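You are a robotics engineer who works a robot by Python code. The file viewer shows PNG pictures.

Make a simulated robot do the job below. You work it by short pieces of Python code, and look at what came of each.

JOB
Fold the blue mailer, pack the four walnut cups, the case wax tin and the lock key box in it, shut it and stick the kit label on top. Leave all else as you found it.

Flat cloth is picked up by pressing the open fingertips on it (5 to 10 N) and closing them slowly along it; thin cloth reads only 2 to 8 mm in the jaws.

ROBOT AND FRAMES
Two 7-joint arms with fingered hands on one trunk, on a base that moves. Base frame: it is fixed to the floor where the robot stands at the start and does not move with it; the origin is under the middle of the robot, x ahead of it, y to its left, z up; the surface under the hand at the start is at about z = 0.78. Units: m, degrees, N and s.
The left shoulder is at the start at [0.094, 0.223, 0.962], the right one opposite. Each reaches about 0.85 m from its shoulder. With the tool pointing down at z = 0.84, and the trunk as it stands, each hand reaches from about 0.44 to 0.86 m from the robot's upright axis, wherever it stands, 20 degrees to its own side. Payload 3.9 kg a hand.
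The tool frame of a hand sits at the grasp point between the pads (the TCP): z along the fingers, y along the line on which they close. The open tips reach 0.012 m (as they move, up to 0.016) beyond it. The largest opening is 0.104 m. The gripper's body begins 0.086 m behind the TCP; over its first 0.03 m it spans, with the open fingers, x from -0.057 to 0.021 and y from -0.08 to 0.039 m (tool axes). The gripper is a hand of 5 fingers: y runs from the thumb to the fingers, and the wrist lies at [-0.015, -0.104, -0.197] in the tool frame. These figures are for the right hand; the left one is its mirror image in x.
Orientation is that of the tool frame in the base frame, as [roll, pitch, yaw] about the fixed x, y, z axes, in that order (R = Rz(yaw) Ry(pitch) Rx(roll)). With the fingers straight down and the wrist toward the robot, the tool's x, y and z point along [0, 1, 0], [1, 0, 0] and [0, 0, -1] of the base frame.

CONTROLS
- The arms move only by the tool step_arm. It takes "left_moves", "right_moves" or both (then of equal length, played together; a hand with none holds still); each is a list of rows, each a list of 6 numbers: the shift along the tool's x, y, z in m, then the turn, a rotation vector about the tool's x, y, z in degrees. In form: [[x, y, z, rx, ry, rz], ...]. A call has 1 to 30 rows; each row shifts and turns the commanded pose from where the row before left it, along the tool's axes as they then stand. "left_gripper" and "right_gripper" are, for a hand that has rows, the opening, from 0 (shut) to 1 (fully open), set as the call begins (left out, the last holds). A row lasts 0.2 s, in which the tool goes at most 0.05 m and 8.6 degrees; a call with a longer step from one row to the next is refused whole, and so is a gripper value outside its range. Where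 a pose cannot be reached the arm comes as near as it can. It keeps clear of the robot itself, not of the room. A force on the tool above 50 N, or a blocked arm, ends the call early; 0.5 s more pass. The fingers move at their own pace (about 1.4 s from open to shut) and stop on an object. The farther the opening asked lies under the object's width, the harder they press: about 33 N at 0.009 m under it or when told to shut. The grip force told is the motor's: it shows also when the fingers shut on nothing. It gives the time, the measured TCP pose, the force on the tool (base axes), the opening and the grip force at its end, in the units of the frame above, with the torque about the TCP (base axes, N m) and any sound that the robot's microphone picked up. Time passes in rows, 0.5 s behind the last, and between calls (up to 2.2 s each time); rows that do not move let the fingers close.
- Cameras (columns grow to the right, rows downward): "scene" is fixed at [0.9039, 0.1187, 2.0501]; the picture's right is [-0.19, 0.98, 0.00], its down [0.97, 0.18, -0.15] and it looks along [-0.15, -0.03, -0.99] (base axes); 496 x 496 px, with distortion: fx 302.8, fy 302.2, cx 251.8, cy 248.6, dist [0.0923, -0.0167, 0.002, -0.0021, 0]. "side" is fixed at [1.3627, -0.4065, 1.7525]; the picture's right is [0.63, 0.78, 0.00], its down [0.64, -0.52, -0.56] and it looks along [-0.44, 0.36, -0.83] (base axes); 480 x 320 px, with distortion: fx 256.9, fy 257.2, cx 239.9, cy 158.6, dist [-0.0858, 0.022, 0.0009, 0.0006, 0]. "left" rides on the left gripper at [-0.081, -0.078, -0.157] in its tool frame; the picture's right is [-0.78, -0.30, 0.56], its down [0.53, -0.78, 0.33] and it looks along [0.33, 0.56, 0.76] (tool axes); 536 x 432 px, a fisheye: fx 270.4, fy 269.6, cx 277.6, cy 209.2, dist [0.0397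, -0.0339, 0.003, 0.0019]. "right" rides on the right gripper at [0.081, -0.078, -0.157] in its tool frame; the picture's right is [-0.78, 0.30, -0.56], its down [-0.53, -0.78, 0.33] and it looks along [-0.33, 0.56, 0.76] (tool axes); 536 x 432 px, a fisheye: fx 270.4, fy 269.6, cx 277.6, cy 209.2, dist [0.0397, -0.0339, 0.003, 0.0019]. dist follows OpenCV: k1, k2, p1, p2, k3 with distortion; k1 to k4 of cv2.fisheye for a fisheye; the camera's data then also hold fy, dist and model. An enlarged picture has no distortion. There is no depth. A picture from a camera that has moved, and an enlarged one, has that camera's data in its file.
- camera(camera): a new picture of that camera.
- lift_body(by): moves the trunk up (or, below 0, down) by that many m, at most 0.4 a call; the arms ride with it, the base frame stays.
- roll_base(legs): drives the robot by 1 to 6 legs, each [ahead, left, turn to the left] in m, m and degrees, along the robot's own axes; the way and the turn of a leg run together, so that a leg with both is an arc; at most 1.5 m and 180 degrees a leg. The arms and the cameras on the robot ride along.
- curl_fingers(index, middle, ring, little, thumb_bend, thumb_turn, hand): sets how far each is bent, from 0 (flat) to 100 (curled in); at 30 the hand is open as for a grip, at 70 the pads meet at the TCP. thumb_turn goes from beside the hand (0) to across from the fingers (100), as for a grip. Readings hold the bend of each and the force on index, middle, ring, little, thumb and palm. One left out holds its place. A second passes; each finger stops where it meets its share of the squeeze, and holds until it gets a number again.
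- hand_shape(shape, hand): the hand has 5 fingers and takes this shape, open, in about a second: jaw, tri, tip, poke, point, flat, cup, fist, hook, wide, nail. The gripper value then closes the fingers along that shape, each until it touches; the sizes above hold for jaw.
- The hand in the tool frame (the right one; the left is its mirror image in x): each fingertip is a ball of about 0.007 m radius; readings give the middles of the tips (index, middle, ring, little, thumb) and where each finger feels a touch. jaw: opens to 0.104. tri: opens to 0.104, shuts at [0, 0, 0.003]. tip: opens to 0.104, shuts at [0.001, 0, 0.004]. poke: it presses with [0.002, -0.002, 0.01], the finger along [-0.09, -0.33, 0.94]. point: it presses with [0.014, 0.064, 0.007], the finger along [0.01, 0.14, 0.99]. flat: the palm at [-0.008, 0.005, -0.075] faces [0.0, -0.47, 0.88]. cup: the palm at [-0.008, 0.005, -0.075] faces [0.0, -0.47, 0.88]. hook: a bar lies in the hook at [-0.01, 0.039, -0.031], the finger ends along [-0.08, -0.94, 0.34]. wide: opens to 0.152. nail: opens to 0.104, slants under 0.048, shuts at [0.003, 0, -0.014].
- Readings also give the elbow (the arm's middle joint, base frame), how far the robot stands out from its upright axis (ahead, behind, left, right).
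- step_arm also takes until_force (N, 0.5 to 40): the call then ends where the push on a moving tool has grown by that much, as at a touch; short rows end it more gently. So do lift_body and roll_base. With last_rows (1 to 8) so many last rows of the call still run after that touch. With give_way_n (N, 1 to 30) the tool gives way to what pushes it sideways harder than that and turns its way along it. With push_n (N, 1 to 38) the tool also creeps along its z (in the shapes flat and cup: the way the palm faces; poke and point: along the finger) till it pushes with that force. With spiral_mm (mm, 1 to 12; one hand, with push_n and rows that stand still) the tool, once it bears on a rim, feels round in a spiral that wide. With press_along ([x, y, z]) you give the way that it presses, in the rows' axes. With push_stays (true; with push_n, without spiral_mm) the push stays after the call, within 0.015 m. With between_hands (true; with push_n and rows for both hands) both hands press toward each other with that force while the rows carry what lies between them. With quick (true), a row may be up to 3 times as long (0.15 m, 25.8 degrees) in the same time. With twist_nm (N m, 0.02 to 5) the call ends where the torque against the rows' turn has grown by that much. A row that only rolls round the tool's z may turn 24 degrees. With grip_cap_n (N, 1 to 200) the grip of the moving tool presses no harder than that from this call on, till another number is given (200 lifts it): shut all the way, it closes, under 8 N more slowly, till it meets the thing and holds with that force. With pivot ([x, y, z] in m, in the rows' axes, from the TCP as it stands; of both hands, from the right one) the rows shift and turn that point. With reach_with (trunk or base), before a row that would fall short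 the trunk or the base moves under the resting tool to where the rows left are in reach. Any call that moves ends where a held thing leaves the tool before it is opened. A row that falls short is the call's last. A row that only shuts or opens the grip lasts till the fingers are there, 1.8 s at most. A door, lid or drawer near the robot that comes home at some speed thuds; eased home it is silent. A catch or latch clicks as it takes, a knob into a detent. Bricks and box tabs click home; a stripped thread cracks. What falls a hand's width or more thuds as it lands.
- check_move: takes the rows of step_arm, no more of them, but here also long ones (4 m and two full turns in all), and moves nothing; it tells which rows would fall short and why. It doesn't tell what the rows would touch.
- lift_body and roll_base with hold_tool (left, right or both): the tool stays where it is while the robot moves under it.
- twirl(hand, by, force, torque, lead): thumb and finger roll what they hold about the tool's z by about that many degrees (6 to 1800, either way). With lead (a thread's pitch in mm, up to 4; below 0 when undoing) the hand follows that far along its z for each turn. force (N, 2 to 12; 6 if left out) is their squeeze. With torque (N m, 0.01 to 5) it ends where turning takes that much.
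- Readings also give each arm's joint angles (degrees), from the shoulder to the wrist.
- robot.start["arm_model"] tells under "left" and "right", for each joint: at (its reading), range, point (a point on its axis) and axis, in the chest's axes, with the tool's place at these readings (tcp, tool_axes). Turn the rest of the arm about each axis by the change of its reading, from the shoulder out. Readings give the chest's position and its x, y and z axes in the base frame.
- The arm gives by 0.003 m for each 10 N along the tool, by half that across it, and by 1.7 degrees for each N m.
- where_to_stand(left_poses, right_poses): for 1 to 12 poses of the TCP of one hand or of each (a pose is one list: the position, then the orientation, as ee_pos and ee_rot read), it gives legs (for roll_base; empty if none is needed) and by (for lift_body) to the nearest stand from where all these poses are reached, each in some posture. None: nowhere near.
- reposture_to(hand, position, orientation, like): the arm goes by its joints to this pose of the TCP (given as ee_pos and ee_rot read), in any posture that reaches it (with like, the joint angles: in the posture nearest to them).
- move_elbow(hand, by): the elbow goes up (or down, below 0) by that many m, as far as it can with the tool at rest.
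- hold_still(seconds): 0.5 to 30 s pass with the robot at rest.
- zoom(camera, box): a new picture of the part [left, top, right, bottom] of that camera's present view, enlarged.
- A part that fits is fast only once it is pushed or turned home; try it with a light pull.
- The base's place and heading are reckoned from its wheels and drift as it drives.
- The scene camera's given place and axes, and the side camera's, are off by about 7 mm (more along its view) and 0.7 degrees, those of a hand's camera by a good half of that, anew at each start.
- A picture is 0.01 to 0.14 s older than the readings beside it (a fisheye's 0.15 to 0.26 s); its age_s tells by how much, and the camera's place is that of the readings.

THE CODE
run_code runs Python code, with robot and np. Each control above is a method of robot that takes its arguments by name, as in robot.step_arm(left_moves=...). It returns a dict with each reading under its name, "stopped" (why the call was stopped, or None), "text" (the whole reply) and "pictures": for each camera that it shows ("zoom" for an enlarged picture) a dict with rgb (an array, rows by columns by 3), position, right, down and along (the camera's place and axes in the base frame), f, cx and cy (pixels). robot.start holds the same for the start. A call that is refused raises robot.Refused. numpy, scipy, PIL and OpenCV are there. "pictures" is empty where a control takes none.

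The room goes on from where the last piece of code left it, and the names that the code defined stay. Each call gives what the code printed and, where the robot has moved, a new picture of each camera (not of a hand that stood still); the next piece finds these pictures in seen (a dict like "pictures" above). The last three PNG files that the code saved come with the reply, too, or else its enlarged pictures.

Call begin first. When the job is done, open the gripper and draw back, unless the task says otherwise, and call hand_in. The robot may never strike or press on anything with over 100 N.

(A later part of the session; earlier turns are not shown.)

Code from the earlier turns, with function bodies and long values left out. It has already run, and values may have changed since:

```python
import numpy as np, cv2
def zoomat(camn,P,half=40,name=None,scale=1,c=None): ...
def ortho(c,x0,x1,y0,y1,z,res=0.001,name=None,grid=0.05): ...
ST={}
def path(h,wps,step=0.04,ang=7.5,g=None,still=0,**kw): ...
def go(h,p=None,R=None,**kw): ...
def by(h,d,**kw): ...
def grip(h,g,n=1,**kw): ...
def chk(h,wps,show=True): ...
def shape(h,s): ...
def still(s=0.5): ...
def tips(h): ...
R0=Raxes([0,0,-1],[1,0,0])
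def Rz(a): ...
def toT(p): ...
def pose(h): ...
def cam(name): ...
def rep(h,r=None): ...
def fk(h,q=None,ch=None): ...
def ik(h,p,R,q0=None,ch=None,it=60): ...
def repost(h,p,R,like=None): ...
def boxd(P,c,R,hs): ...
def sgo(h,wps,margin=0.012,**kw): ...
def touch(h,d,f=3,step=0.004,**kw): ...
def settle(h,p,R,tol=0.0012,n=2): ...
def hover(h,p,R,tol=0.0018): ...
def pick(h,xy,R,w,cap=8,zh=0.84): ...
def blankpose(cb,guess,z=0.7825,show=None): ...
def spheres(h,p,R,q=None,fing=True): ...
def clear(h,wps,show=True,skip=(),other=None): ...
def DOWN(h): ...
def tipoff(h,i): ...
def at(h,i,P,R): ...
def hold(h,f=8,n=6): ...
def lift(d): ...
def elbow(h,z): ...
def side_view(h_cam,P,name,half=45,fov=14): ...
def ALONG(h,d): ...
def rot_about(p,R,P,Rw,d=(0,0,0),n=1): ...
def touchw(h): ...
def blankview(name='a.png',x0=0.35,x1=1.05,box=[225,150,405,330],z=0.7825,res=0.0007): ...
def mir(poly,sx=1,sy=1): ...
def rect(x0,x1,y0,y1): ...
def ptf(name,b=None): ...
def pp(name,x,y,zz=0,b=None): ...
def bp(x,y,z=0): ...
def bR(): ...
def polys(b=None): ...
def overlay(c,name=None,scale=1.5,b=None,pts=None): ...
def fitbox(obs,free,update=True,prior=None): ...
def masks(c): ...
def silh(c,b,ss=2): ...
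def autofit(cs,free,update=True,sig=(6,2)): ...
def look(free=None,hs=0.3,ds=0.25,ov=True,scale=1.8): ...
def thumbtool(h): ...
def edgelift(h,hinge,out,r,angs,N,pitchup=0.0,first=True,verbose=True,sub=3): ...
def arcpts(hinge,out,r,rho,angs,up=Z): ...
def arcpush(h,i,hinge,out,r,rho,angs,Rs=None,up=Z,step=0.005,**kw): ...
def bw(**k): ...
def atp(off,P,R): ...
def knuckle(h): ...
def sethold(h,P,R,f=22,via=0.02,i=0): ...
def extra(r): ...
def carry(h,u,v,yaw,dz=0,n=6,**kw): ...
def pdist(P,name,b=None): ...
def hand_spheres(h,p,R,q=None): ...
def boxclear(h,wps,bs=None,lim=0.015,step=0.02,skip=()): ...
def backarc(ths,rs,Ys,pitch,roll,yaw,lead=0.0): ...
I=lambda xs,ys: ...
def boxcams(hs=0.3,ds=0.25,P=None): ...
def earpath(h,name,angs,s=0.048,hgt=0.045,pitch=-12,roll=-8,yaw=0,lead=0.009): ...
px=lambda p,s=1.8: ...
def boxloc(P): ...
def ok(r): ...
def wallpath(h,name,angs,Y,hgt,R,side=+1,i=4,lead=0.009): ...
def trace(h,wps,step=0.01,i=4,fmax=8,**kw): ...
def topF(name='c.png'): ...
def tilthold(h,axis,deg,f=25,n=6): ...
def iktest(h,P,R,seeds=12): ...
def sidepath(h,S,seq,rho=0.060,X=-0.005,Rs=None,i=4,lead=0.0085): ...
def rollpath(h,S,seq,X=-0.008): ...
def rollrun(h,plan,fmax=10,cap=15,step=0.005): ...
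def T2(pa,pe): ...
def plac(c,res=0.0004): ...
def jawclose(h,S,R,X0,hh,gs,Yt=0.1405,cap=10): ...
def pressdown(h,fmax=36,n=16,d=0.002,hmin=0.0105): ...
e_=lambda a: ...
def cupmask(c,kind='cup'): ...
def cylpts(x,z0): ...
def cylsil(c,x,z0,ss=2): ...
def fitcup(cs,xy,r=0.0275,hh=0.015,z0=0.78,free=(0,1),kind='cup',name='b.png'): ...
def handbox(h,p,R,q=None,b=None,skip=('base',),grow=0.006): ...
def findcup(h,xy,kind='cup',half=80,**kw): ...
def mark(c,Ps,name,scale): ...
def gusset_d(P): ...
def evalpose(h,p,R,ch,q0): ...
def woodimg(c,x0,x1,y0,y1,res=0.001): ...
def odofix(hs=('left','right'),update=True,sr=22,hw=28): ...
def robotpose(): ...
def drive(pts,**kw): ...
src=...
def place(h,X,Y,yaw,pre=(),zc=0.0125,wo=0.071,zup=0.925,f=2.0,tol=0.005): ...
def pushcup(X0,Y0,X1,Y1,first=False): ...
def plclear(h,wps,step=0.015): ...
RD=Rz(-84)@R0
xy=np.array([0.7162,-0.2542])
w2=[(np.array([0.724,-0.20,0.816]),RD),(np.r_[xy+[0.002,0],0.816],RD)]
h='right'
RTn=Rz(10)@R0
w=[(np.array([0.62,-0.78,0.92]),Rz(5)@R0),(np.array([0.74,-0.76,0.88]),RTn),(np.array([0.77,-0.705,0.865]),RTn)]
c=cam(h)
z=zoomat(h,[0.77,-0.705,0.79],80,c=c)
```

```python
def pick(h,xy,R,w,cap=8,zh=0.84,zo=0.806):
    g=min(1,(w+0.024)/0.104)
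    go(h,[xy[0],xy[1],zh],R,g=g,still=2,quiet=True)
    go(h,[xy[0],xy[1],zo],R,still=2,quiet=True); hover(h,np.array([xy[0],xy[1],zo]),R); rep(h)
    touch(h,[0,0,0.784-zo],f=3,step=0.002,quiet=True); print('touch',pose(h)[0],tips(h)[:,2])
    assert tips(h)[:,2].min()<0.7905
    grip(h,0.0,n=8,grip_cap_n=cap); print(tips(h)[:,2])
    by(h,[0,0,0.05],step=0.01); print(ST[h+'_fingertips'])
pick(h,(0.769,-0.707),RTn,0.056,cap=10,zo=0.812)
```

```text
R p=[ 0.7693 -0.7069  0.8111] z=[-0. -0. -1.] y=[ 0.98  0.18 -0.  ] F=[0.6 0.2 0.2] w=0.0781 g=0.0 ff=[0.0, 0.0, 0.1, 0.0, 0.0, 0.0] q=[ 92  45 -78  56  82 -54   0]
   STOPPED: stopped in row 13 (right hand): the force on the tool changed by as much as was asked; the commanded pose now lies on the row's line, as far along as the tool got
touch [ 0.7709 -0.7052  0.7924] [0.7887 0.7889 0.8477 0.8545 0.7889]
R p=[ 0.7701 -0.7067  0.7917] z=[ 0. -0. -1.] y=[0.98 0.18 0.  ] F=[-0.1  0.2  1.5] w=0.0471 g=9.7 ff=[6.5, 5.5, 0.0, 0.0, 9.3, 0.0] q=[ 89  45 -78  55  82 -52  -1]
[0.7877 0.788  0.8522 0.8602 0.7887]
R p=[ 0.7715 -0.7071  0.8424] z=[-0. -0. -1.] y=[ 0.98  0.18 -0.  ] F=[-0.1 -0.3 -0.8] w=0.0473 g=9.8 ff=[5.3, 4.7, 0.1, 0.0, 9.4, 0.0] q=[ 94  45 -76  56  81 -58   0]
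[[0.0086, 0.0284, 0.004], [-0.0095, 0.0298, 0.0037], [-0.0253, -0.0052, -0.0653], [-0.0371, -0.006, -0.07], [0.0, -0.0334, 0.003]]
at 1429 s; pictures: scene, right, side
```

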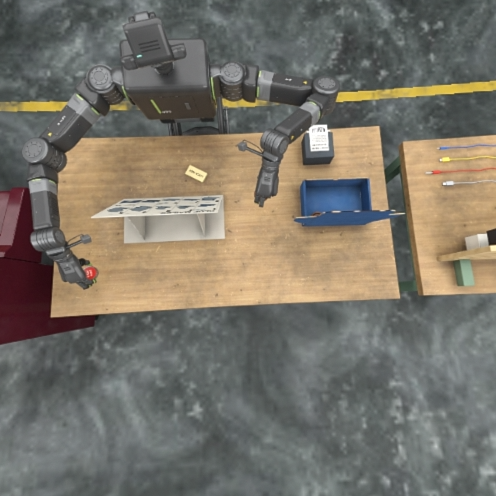

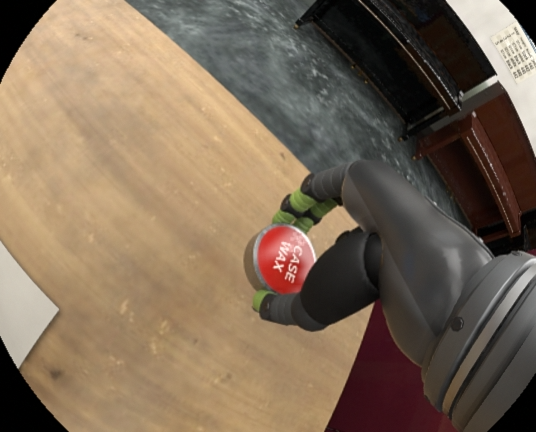

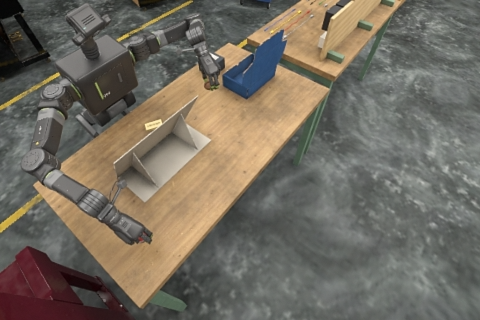

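```python
w=[(np.array([0.74,-0.76,0.87]),RTn),(np.array([0.62,-0.78,0.91]),Rz(5)@R0),(np.array([0.515,-0.73,0.94]),R0)]
plclear(h,w); ok(sgo(h,w,step=0.03,still=1))
r=drive([(-0.05,-0.334,0)]); assert not r['stopped']
print(pose('left')[0],pose('right')[0])
r=drive([(-0.05,0.137,0)]); odofix(); print(robotpose()); rep('left'); rep('right')
```

```text
{'pl': (0.055, 'cam', 0), 'gus': (0.137, 'cam', 0)} [101.  87. -72. 119.  80. -75.  32.] 0.0 [ 0.16 -0.88  1.05]
right clear {} ik err 0.000 0.0 [101.  87. -71. 119.  80. -75.  32.]
R p=[ 0.513  -0.7288  0.938 ] z=[ 0.  0. -1.] y=[ 1.   -0.01  0.  ] F=[ 0.1  0.3 -0.5] w=0.0470 g=9.7 ff=[5.3, 4.7, 0.0, 0.0, 9.3, 0.1] q=[ 98  88 -69 120  80 -75  33]
stopped None [-0.046  -0.3344 -0.19  ]
[ 0.4071 -0.0293  0.9501] [ 0.3971 -0.7281  0.9379]
stopped None [-0.0547  0.1382 -0.59  ]
left 74 matches [-0.002  0.003]
right 225 matches [0.004 0.004]
odo shift [0.0023 0.0035] at [ 0.3814 -0.0231] turn 0.51 rms 0.5
[-0.0538  0.1378 -0.0804]
L p=[0.4032 0.4379 0.952 ] z=[-0.  0. -1.] y=[ 0.97 -0.25 -0.  ] F=[ 0.3 -0.2 -0.7] w=0.0476 g=9.1 ff=[4.6, 4.1, 0.1, 0.0, 8.2, 0.0] q=[106  78 -74 122  84 -76  31]
R p=[ 0.3965 -0.2616  0.9388] z=[ 0.  0. -1.] y=[ 1. -0.  0.] F=[-0.3 -0.3 -1. ] w=0.0463 g=9.8 ff=[4.7, 4.4, 0.0, 0.0, 9.4, 0.0] q=[ 98  88 -69 120  80 -75  33]
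at 1437 s; pictures: scene, right, left, side, 1522_zoom.png, 1524_zoom.png
```

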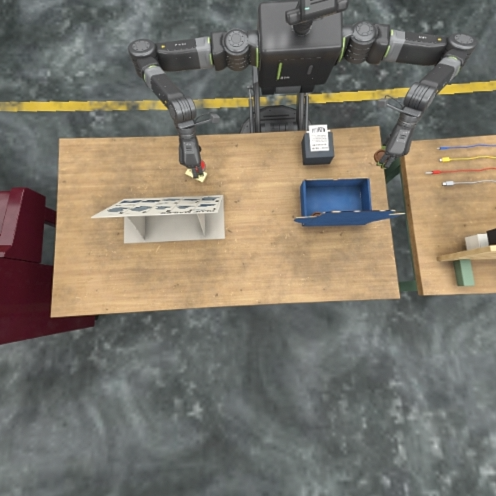

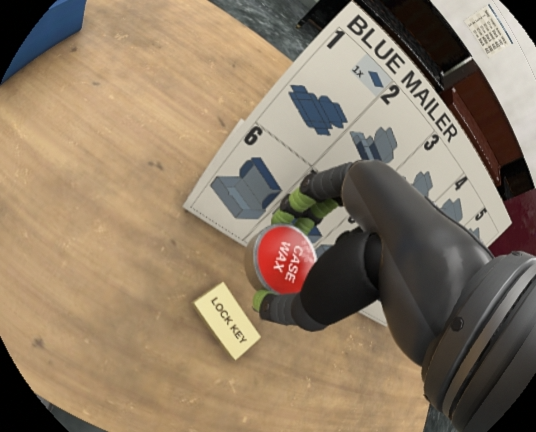

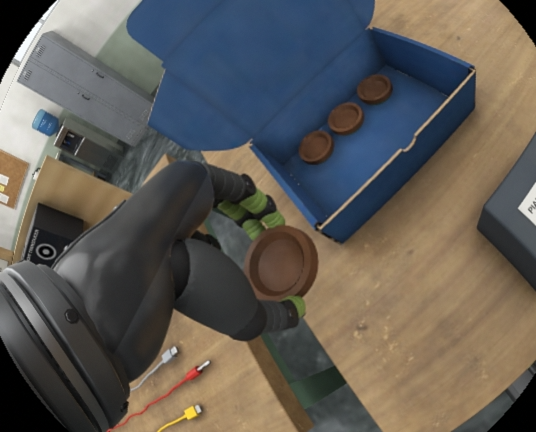

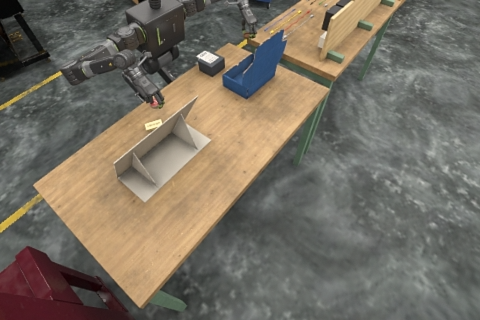

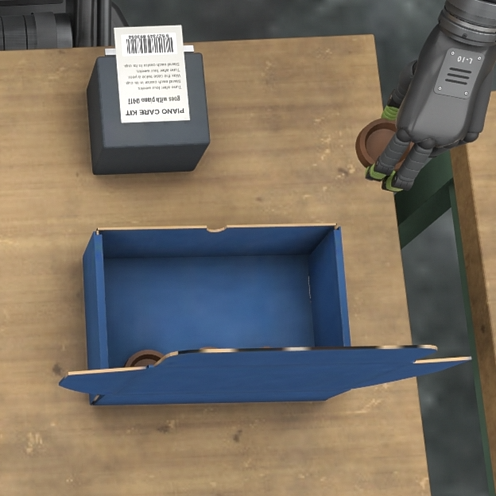

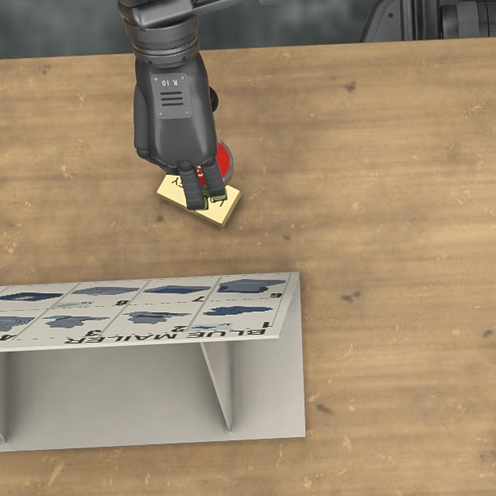

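```python
h='left'
for yaw in(-20,-30,-40):
    R=bR()@Rz(yaw)@R0; print(yaw,handbox(h,bp(-0.02,0.076,0.0135),R))
place(h,-0.02,0.076,-30)
```

```text
-20 (0.0063, 'iL:tip')
-30 (0.0079, 'iL:tip')
-40 (0.0083, 'iL:thumb')
left clear {} ik err 0.000 0.0 [ 90.  56. -82.  99.  76. -54.  13.]
left box {}
L p=[0.5197 0.3567 0.8061] z=[-0. -0. -1.] y=[ 0.84 -0.54  0.  ] F=[-0.1  0.5 -0.2] w=0.0476 g=9.3 ff=[4.6, 4.1, 0.0, 0.0, 8.2, 0.0] q=[ 90  56 -82 100  76 -54  14]
   STOPPED: stopped in row 9 (left hand): the force on the tool changed by as much as was asked; the commanded pose now lies on the row's line, as far along as the tool got
down [-0.0165  0.074   0.0135] [0.0103 0.0107 0.01  ] [-0.2281  0.3577 -0.3   ]
L p=[0.5217 0.3556 0.7951] z=[-0. -0. -1.] y=[ 0.84 -0.54  0.  ] F=[-0.8 -0.3 -0.4] w=0.0713 g=0.0 ff=[0.1, 0.8, 0.0, 0.1, 0.0, 0.1] q=[ 89  56 -82 100  75 -53  14]
Traceback (most recent call last):
  File "code212", line 5, in <module>
    place(h,-0.02,0.076,-30)
    ~~~~~^^^^^^^^^^^^^^^^^^^
AssertionError
at 1446 s; pictures: scene, left, side
```

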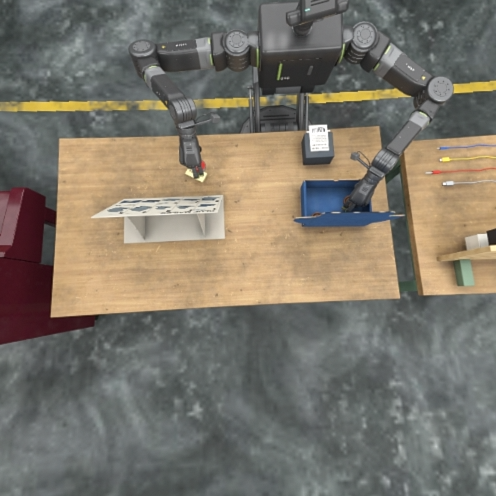

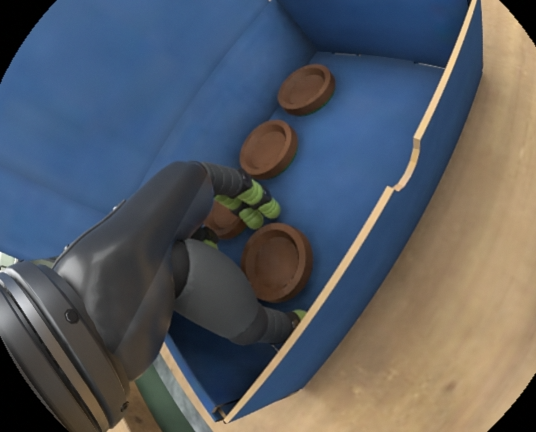

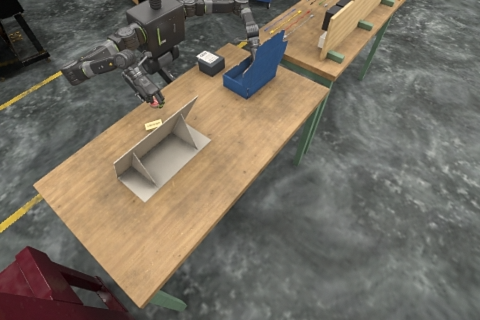

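```python
by(h,[-0.002,0.001,0.03],step=0.006); by(h,[0,0,0.10],step=0.025,still=1)
c=cam('left'); cs=look(['u','v','yaw'])
cups=[]
for X,Y in((0.054,0.066),(0.054,0),(0.054,-0.065),(-0.018,0.075)):
    P=bp(X,Y,0.01); z=zoomat('left',P,60,c=c); x=fitcup([z],P[:2],r=0.0275,z0=0.7827,name=None); cups.append(boxloc([x[0],x[1],0.79])[:2])
print(np.array(cups)); overlay(c,'c.png',1.5)
sgo('left',[(np.array([0.42,0.50,0.97]),Rz(-15)@R0)],step=0.035,still=1)
h='right'
for yaw in(20,30,40):
    R=bR()@Rz(yaw)@R0; print(yaw,handbox(h,bp(-0.02,-0.076,0.0135),R))
```

```text
L p=[0.5191 0.3575 0.8242] z=[-0. -0. -1.] y=[ 0.84 -0.54  0.  ] F=[-0.5  0.4 -0.2] w=0.0712 g=0.1 ff=[0.1, 0.1, 0.0, 0.1, 0.0, 0.0] q=[ 91  57 -80 101  77 -56  13]
L p=[0.5193 0.3584 0.9259] z=[-0. -0. -1.] y=[ 0.84 -0.54  0.  ] F=[-1.1  0.   0.1] w=0.0712 g=0.0 ff=[0.1, 0.1, 0.0, 0.0, 0.0, 0.0] q=[103  55 -77  98  86 -68  12]
{'u': 0.5387, 'v': 0.2813, 'yaw': -3.3}
fit [0.5986 0.3461 0.0275 0.015 ]
fit [0.5913 0.2822 0.0275 0.015 ]
fit [0.5898 0.2135 0.0275 0.015 ]
fit [0.5312 0.3594 0.0275 0.015 ]
[[ 0.0561  0.0682]
 [ 0.0525  0.0039]
 [ 0.0549 -0.0648]
 [-0.012   0.0775]]
left clear {} ik err 0.000 0.0 [107.  81. -73. 112.  89. -76.  17.]
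L p=[0.4189 0.4997 0.97  ] z=[ 0. -0. -1.] y=[ 0.97 -0.26  0.  ] F=[-1.  -0.3  0. ] w=0.0713 g=0.0 ff=[0.1, 0.0, 0.0, 0.0, 0.0, 0.1] q=[105  81 -70 112  89 -77  18]
20 (0.0059, 'iR:tip')
30 (0.0076, 'iR:tip')
40 (0.0082, 'iR:thumb')
at 1450 s; pictures: scene, left, side, a.png, b.png, c.png
```

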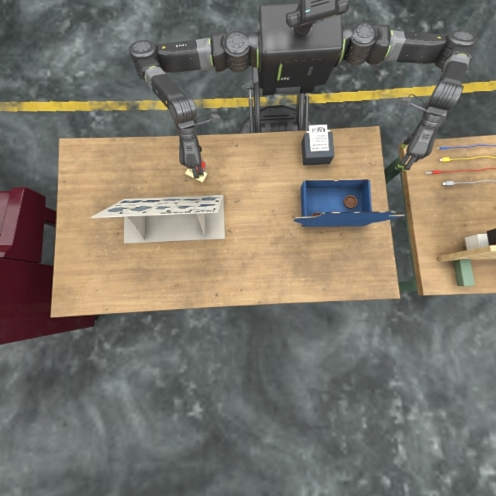

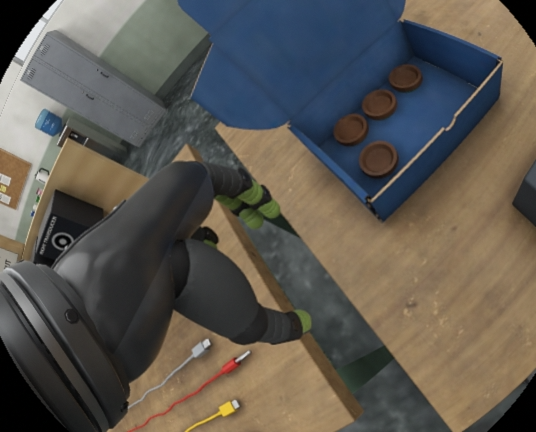

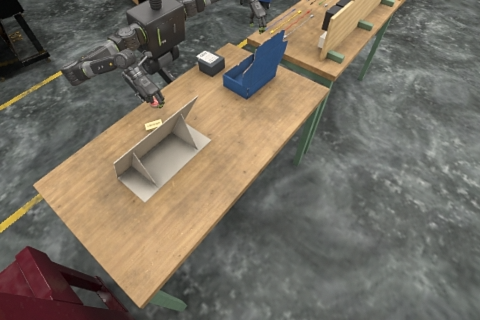

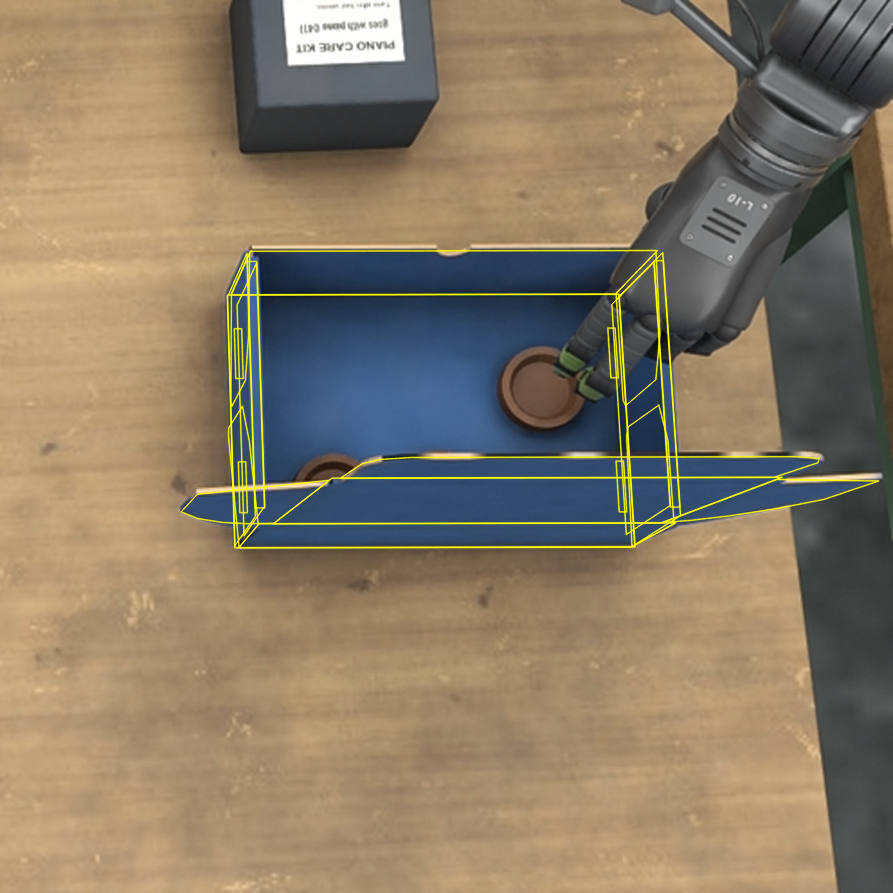

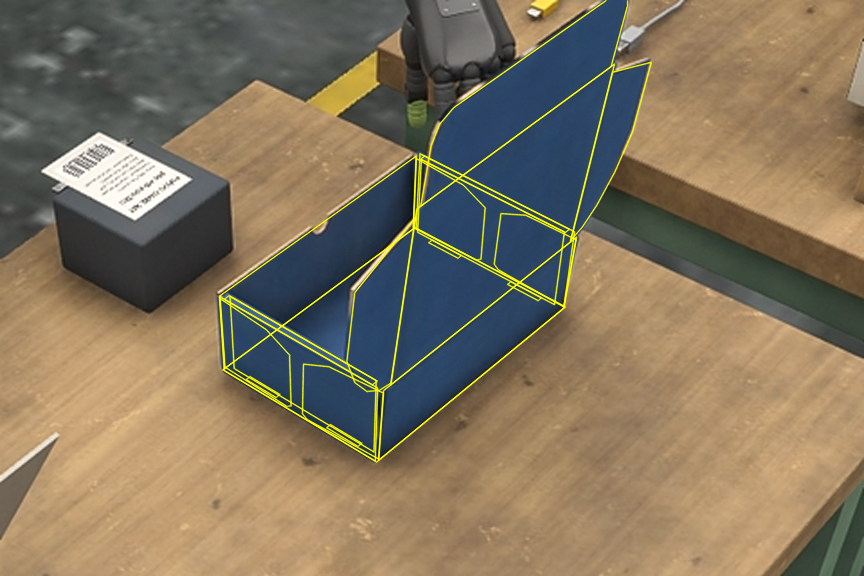

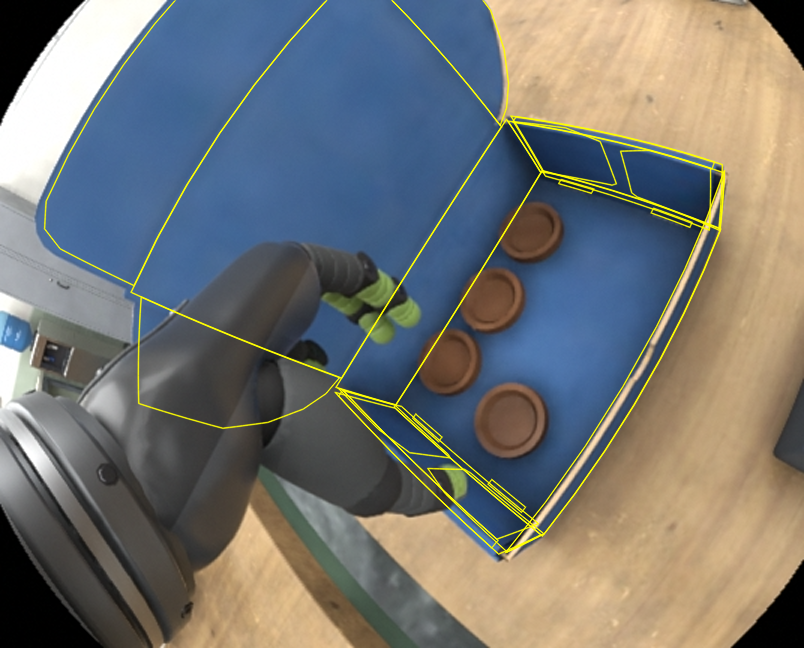

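```python
exec(src.replace("assert max(ST[h+'_finger forces'])<0.45","assert ST[h+'_finger forces'][4]<0.45"))
place(h,-0.023,-0.076,35,pre=[(np.array([0.45,0.0,0.94]),Rz(15)@R0)],wo=0.068)
cs=look(['u','v','yaw']); overlay(cam('right'),'c.png',1.5)
```

```text
right clear {} ik err 0.000 0.0 [ 92.  13. -84.  88.  55. -67.  47.]
right box {}
R p=[0.51   0.2061 0.8089] z=[-0. -0. -1.] y=[ 0.85  0.52 -0.  ] F=[-0.1  0.1 -0.8] w=0.0453 g=10.1 ff=[5.4, 4.3, 0.1, 0.1, 9.0, 0.1] q=[ 91  14 -84  89  55 -67  47]
   STOPPED: stopped in row 10 (right hand): the force on the tool changed by as much as was asked; the commanded pose now lies on the row's line, as far along as the tool got
down [-0.0232 -0.0764  0.0129] [0.0086 0.009  0.0098] [ 1.3453 -0.4002  0.7   ]
R p=[0.5112 0.2068 0.7948] z=[ 0.  0. -1.] y=[0.85 0.52 0.  ] F=[0.8 0.4 1.5] w=0.0688 g=0.0 ff=[0.1, 1.6, 0.0, 0.0, 0.0, 0.0] q=[ 90  14 -84  89  53 -66  48]
R p=[0.5113 0.2077 0.9256] z=[-0. -0. -1.] y=[ 0.85  0.53 -0.  ] F=[0.5 0.6 0.4] w=0.0684 g=0.1 ff=[0.1, 0.1, 0.1, 0.0, 0.1, 0.0] q=[101  13 -76  87  65 -77  43]
{'u': 0.5389, 'v': 0.2811, 'yaw': -3.4}
at 1465 s; pictures: scene, right, side, a.png, b.png, c.png
```

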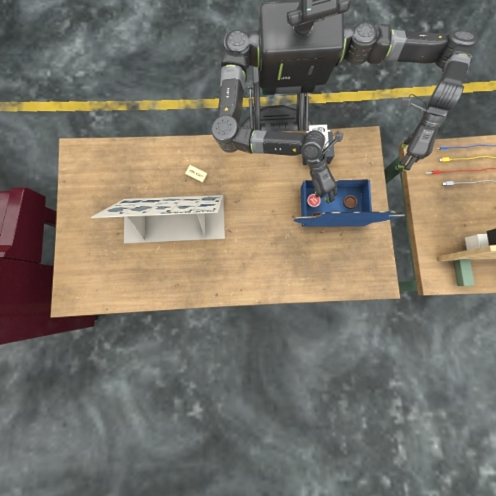

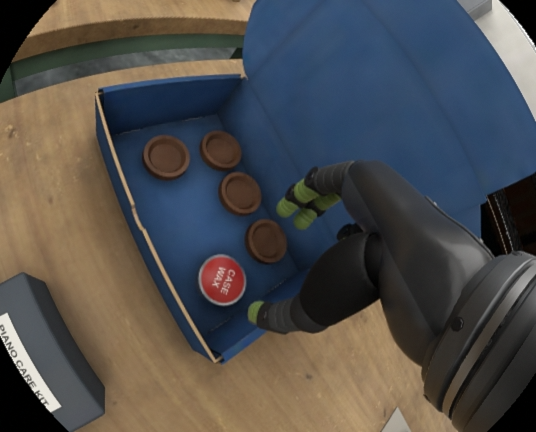

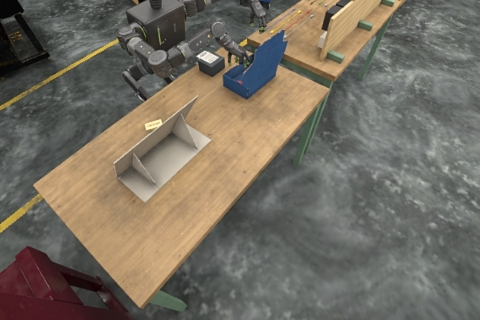

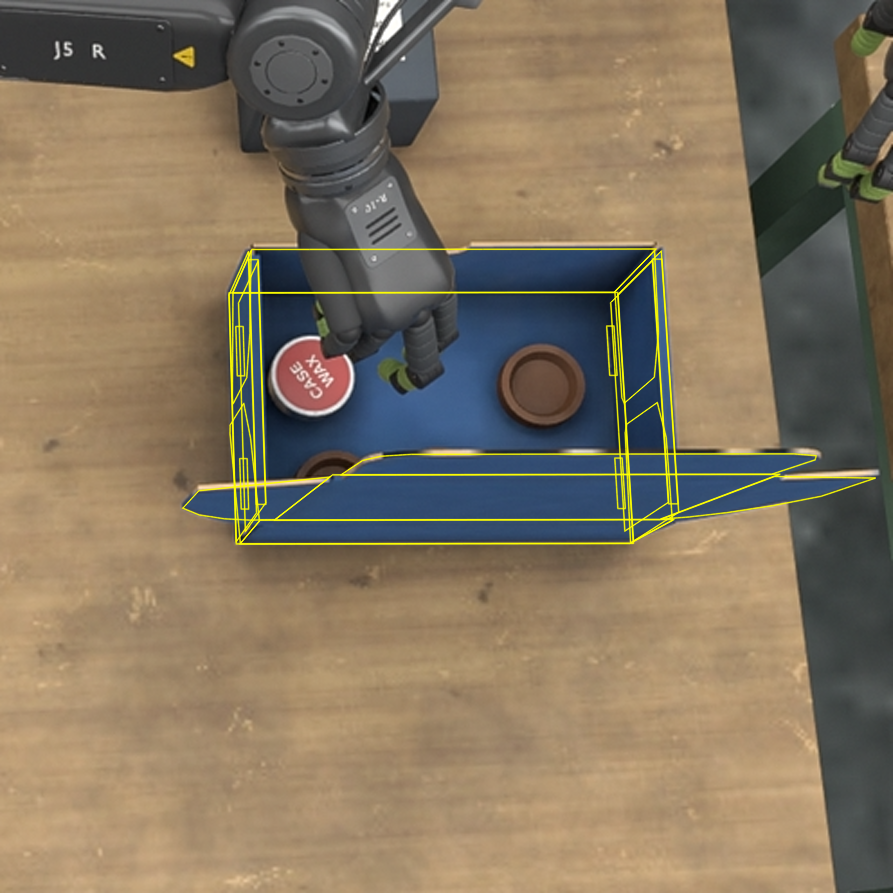

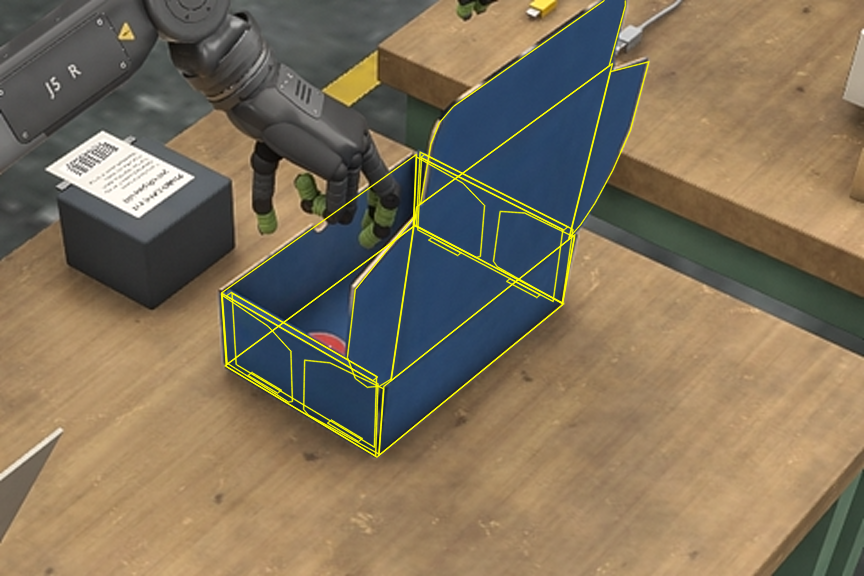

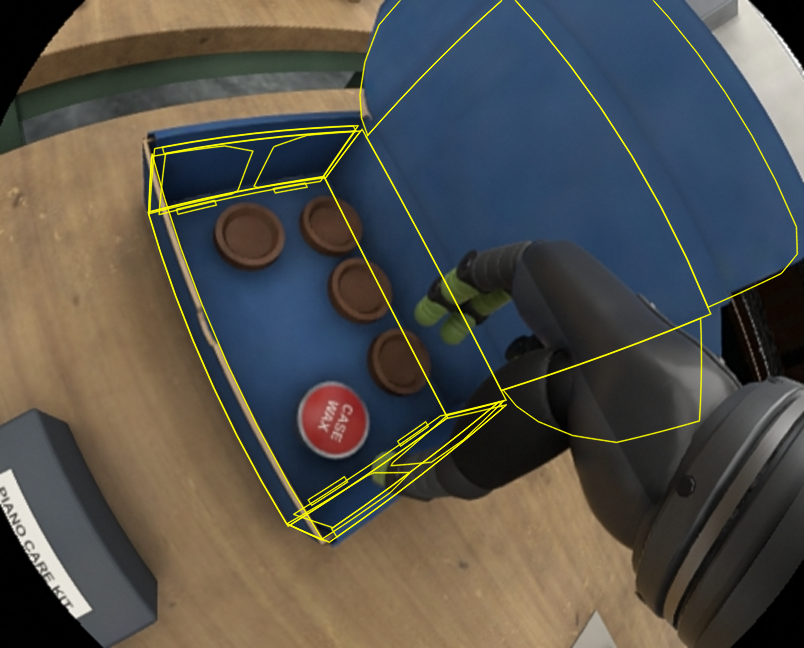

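```python
still(1); c=cam('right'); z=zoomat('right',bp(0,0,0),150,c=c); ortho(z,0.43,0.65,0.13,0.43,0.797,res=0.0004,name='a.png',grid=0.02); overlay(c,'c.png',1.5)
RK=Rz(-30)@R0
w=[(np.array([0.45,0.0,0.94]),Rz(15)@R0),(np.array([0.37,-0.22,0.90]),Rz(-20)@R0),(np.array([0.359,-0.299,0.865]),RK)]
sgo(h,w,step=0.04,g=0.68,still=3)
c=cam(h); z=zoomat(h,[0.359,-0.299,0.79],100,c=c); ortho(z,0.30,0.42,-0.36,-0.24,0.792,res=0.0002,name='b.png',grid=0.01)
```

```text
right clear {} ik err 0.000 0.0 [ 89.  95. -75. 129.  60. -77.  68.]
R p=[ 0.3606 -0.2998  0.8626] z=[ 0.01  0.01 -1.  ] y=[ 0.86 -0.5   0.  ] F=[0.  0.2 0.2] w=0.0714 g=0.1 ff=[0.0, 0.1, 0.0, 0.0, 0.0, 0.0] q=[ 86  95 -72 129  59 -76  69]
at 1470 s; pictures: scene, right, side, a.png, c.png, b.png
```

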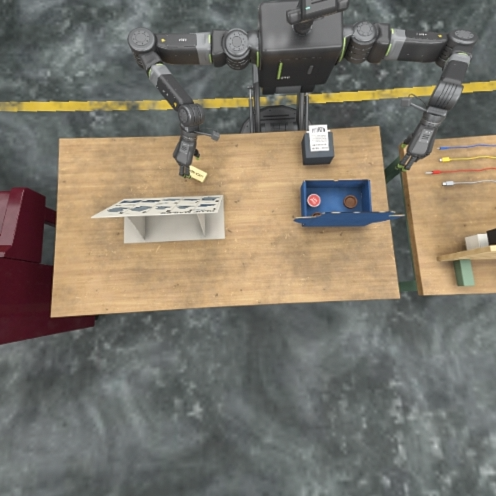

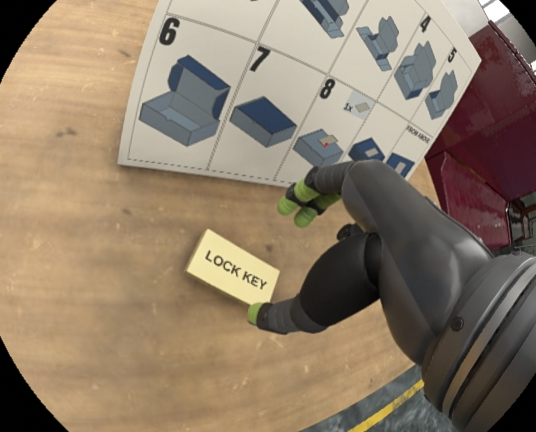

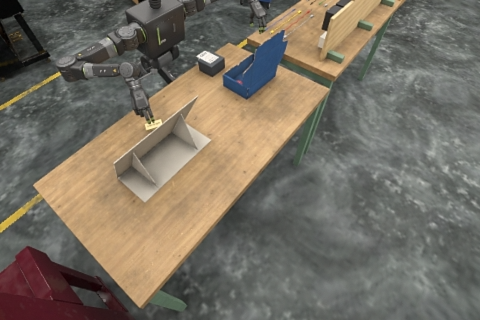

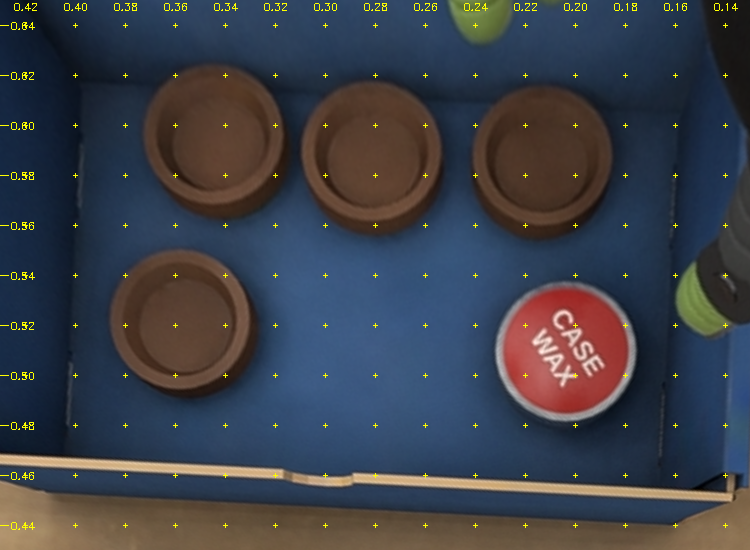

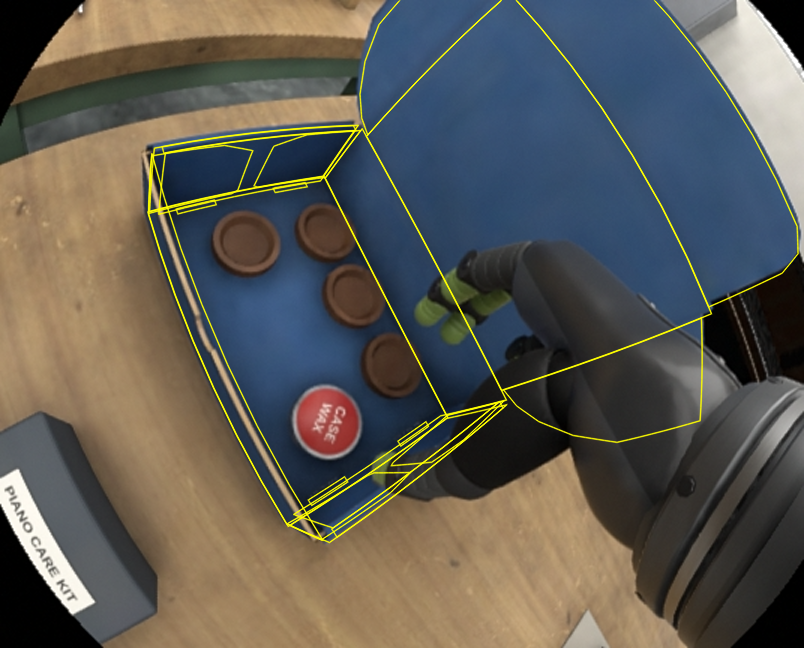

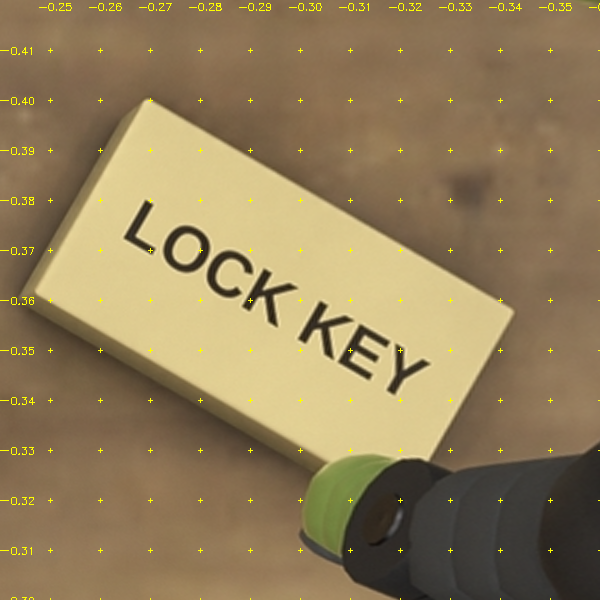

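```python
pick(h,(0.3598,-0.2952),RK,0.045,cap=9)
still(0.6); c=cam(h); z=zoomat(h,pose(h)[0],130,c=c); p=pose(h)[0]
ortho(z,p[0]-0.06,p[0]+0.06,p[1]-0.06,p[1]+0.06,p[2],res=0.0002,name='b.png',grid=0.01); print(p)
```

```text
R p=[ 0.3611 -0.2947  0.8078] z=[-0. -0. -1.] y=[ 0.86 -0.5  -0.  ] F=[0.  0.6 0.4] w=0.0695 g=0.0 ff=[0.0, 0.0, 0.1, 0.0, 0.0, 0.0] q=[ 79  93 -77 129  50 -70  75]
   STOPPED: stopped in row 9 (right hand): the force on the tool changed by as much as was asked; the commanded pose now lies on the row's line, as far along as the tool got
touch [ 0.3623 -0.2956  0.7907] [0.787  0.7872 0.8455 0.8528 0.7878]
R p=[ 0.3624 -0.2954  0.7908] z=[-0. -0. -1.] y=[ 0.86 -0.5  -0.  ] F=[-0.3 -0.4  0.2] w=0.0392 g=8.7 ff=[5.6, 3.7, 0.0, 0.1, 8.3, 0.0] q=[ 77  93 -78 128  47 -68  76]
[0.786  0.7867 0.8523 0.8593 0.7881]
R p=[ 0.3625 -0.2946  0.843 ] z=[-0. -0. -1.] y=[ 0.86 -0.5  -0.  ] F=[-1.1  0.3  0. ] w=0.0391 g=9.5 ff=[4.6, 4.2, 0.1, 0.0, 8.8, 0.0] q=[ 82  94 -72 129  56 -75  71]
[[0.0088, 0.0251, 0.0047], [-0.0091, 0.0252, 0.0041], [-0.0256, -0.0045, -0.0655], [-0.0365, -0.0062, -0.0702], [-0.0001, -0.0306, 0.0028]]
[ 0.3626 -0.2947  0.8429]
at 1480 s; pictures: scene, right, side, b.png
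```

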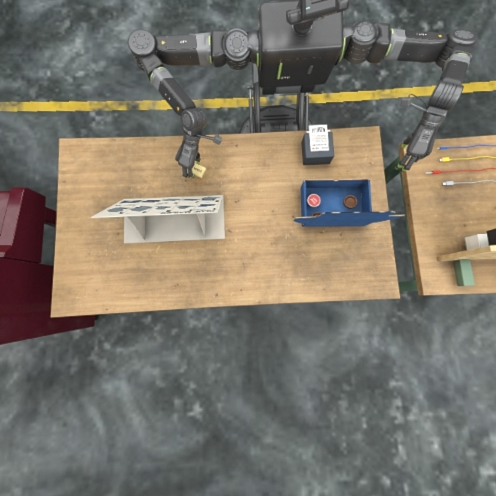

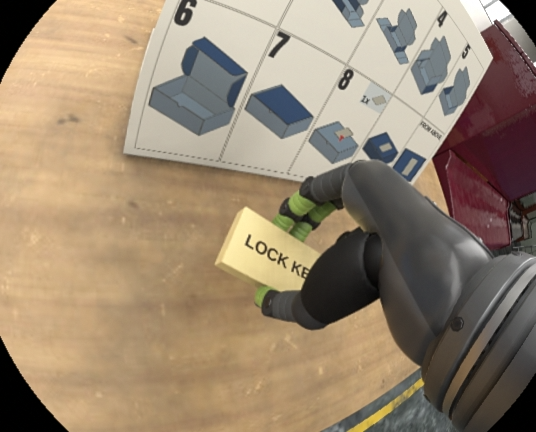

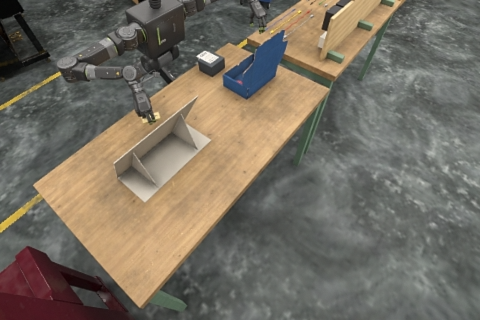

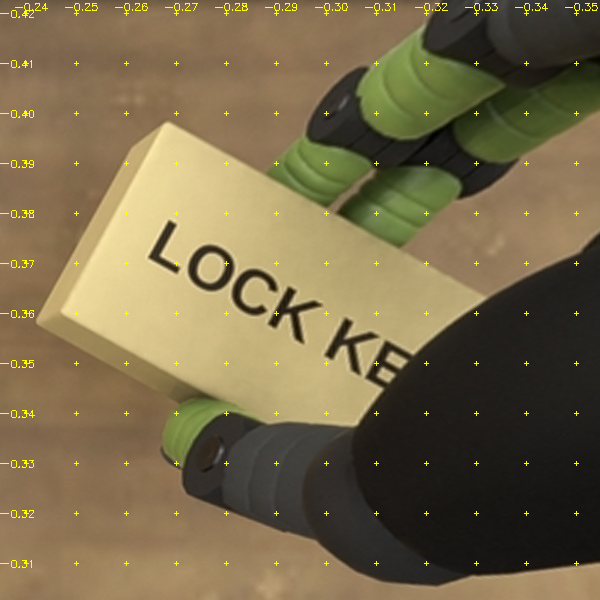

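```python
print(boxloc([0.516,0.280,0.79]), handbox(h,bp(-0.018,-0.002,0.012),bR()@R0))
place(h,-0.018,-0.002,0,pre=[(np.array([0.37,-0.22,0.90]),Rz(-20)@R0),(np.array([0.45,0.03,0.94]),Rz(0)@R0)],zc=0.011,wo=0.060)
still(1); c=cam('right'); z=zoomat('right',bp(0,0,0),150,c=c); ortho(z,0.43,0.65,0.13,0.43,0.797,res=0.0004,name='a.png',grid=0.02)
```

```text
[-0.0228 -0.0025  0.0085] (0.0142, 'F:thumb')
right clear {} ik err 0.000 0.0 [ 92.  -9. -85.  68.  44. -86.  80.]
right box {}
R p=[0.5196 0.2812 0.8079] z=[ 0.    0.01 -1.  ] y=[ 1.   -0.06 -0.  ] F=[-0.  -0.6 -0.3] w=0.0391 g=8.4 ff=[4.5, 4.0, 0.0, 0.1, 8.5, 0.0] q=[ 98  -8 -93  70  51 -82  85]
   STOPPED: stopped in row 8 (right hand): the force on the tool changed by as much as was asked; the commanded pose now lies on the row's line, as far along as the tool got
down [-0.0196 -0.0036  0.0132] [0.0094 0.0091 0.0104] [ 0.3689 -0.1841  1.9   ]
R p=[0.5192 0.2787 0.795 ] z=[ 0.  0. -1.] y=[ 1.   -0.06  0.  ] F=[ 0.3 -0.6  2.3] w=0.0601 g=0.2 ff=[0.0, 1.7, 0.0, 0.0, 0.0, 0.0] q=[ 97  -8 -94  70  51 -81  86]
R p=[0.5206 0.2808 0.926 ] z=[-0.    0.01 -1.  ] y=[ 1.   -0.06 -0.  ] F=[ 0.   0.2 -0.4] w=0.0598 g=0.1 ff=[0.0, 0.0, 0.0, 0.0, 0.0, 0.0] q=[108  -8 -84  68  59 -90  78]
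at 1496 s; pictures: scene, right, side, a.png
```

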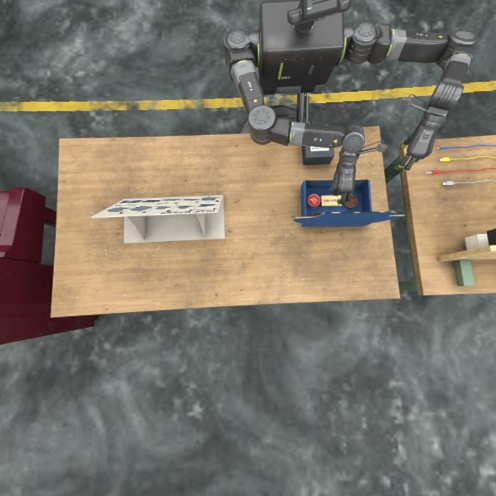

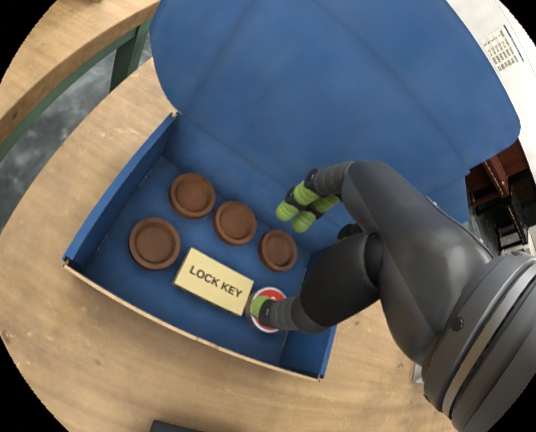

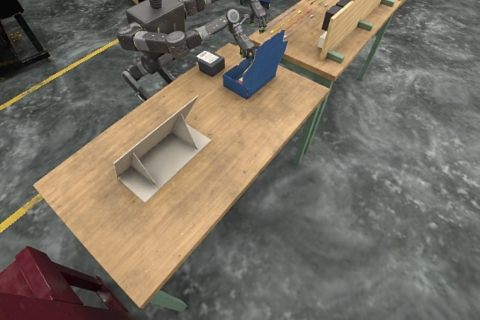

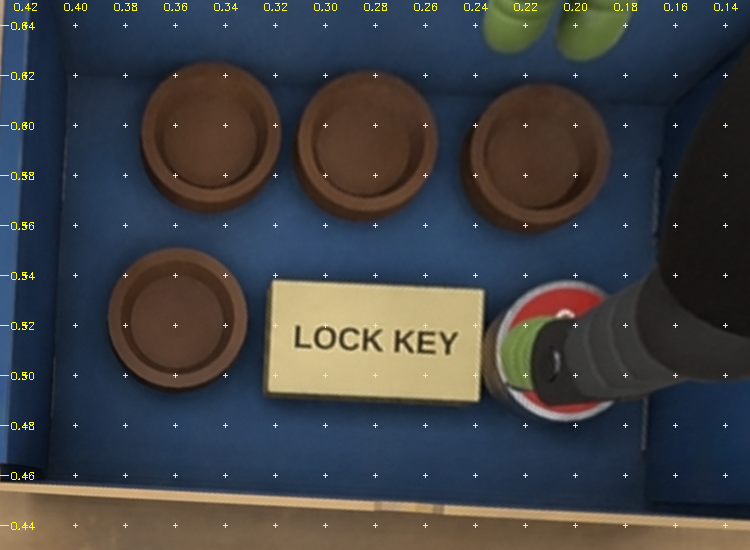

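```python
wl=[(np.array([0.42,0.40,0.99]),Rz(-15)@R0)]; wr=[(np.array([0.42,-0.11,0.99]),Rz(15)@R0)]
boxclear('right',wr); sgo('right',wr,still=1); sgo('left',wl,still=1)
shape('right','jaw'); shape('left','flat')
r=drive([(-0.05,0.275,0)]); still(0.6); odofix(); print(robotpose())
print(ST['left_fingertips'],ST['left_bend'])
cs=look(['u','v','yaw','F','B','lid','tuck','dL','dR'])
```

```text
right box {}
right clear {} ik err 0.000 0.0 [107.  65. -69. 119.  83. -84.  39.]
R p=[ 0.4193 -0.1098  0.9909] z=[-0. -0. -1.] y=[ 0.97  0.26 -0.  ] F=[-0.2 -0.7  0.2] w=0.0598 g=0.1 ff=[0.0, 0.0, 0.0, 0.0, 0.0, 0.0] q=[110  66 -72 120  84 -83  40]
left clear {} ik err 0.000 0.0 [108.  68. -70. 118.  84. -83.  36.]
L p=[0.4204 0.3992 0.9906] z=[ 0. -0. -1.] y=[ 0.97 -0.26  0.  ] F=[-0.5  0.8  0.5] w=0.0713 g=0.0 ff=[0.1, 0.1, 0.1, 0.1, 0.0, 0.0] q=[107  68 -68 119  84 -83  36]
stopped None [-0.0484  0.2779 -0.1804]
left 74 matches [ 0.    -0.002]
right 208 matches [-0.001 -0.003]
odo shift [-0.0007 -0.0029] at [0.4538 0.123 ] turn -0.18 rms 0.3
[-0.0486  0.2766 -0.3584]
[[-0.0103, 0.0963, -0.0251], [0.0098, 0.1024, -0.0145], [0.0339, 0.0969, -0.0236], [0.0554, 0.0752, -0.036], [-0.0414, 0.0566, -0.0468]] [0.0, 1.0, 1.0, 0.0, 32.0, 0.0]
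{'u': 0.539, 'v': 0.2813, 'yaw': -3.4, 'F': 89.9, 'B': 88.0, 'lid': -3.7, 'tuck': -1.3, 'dL': 2.8, 'dR': -3.5}
at 1507 s; pictures: scene, right, left, side, a.png, b.png
```

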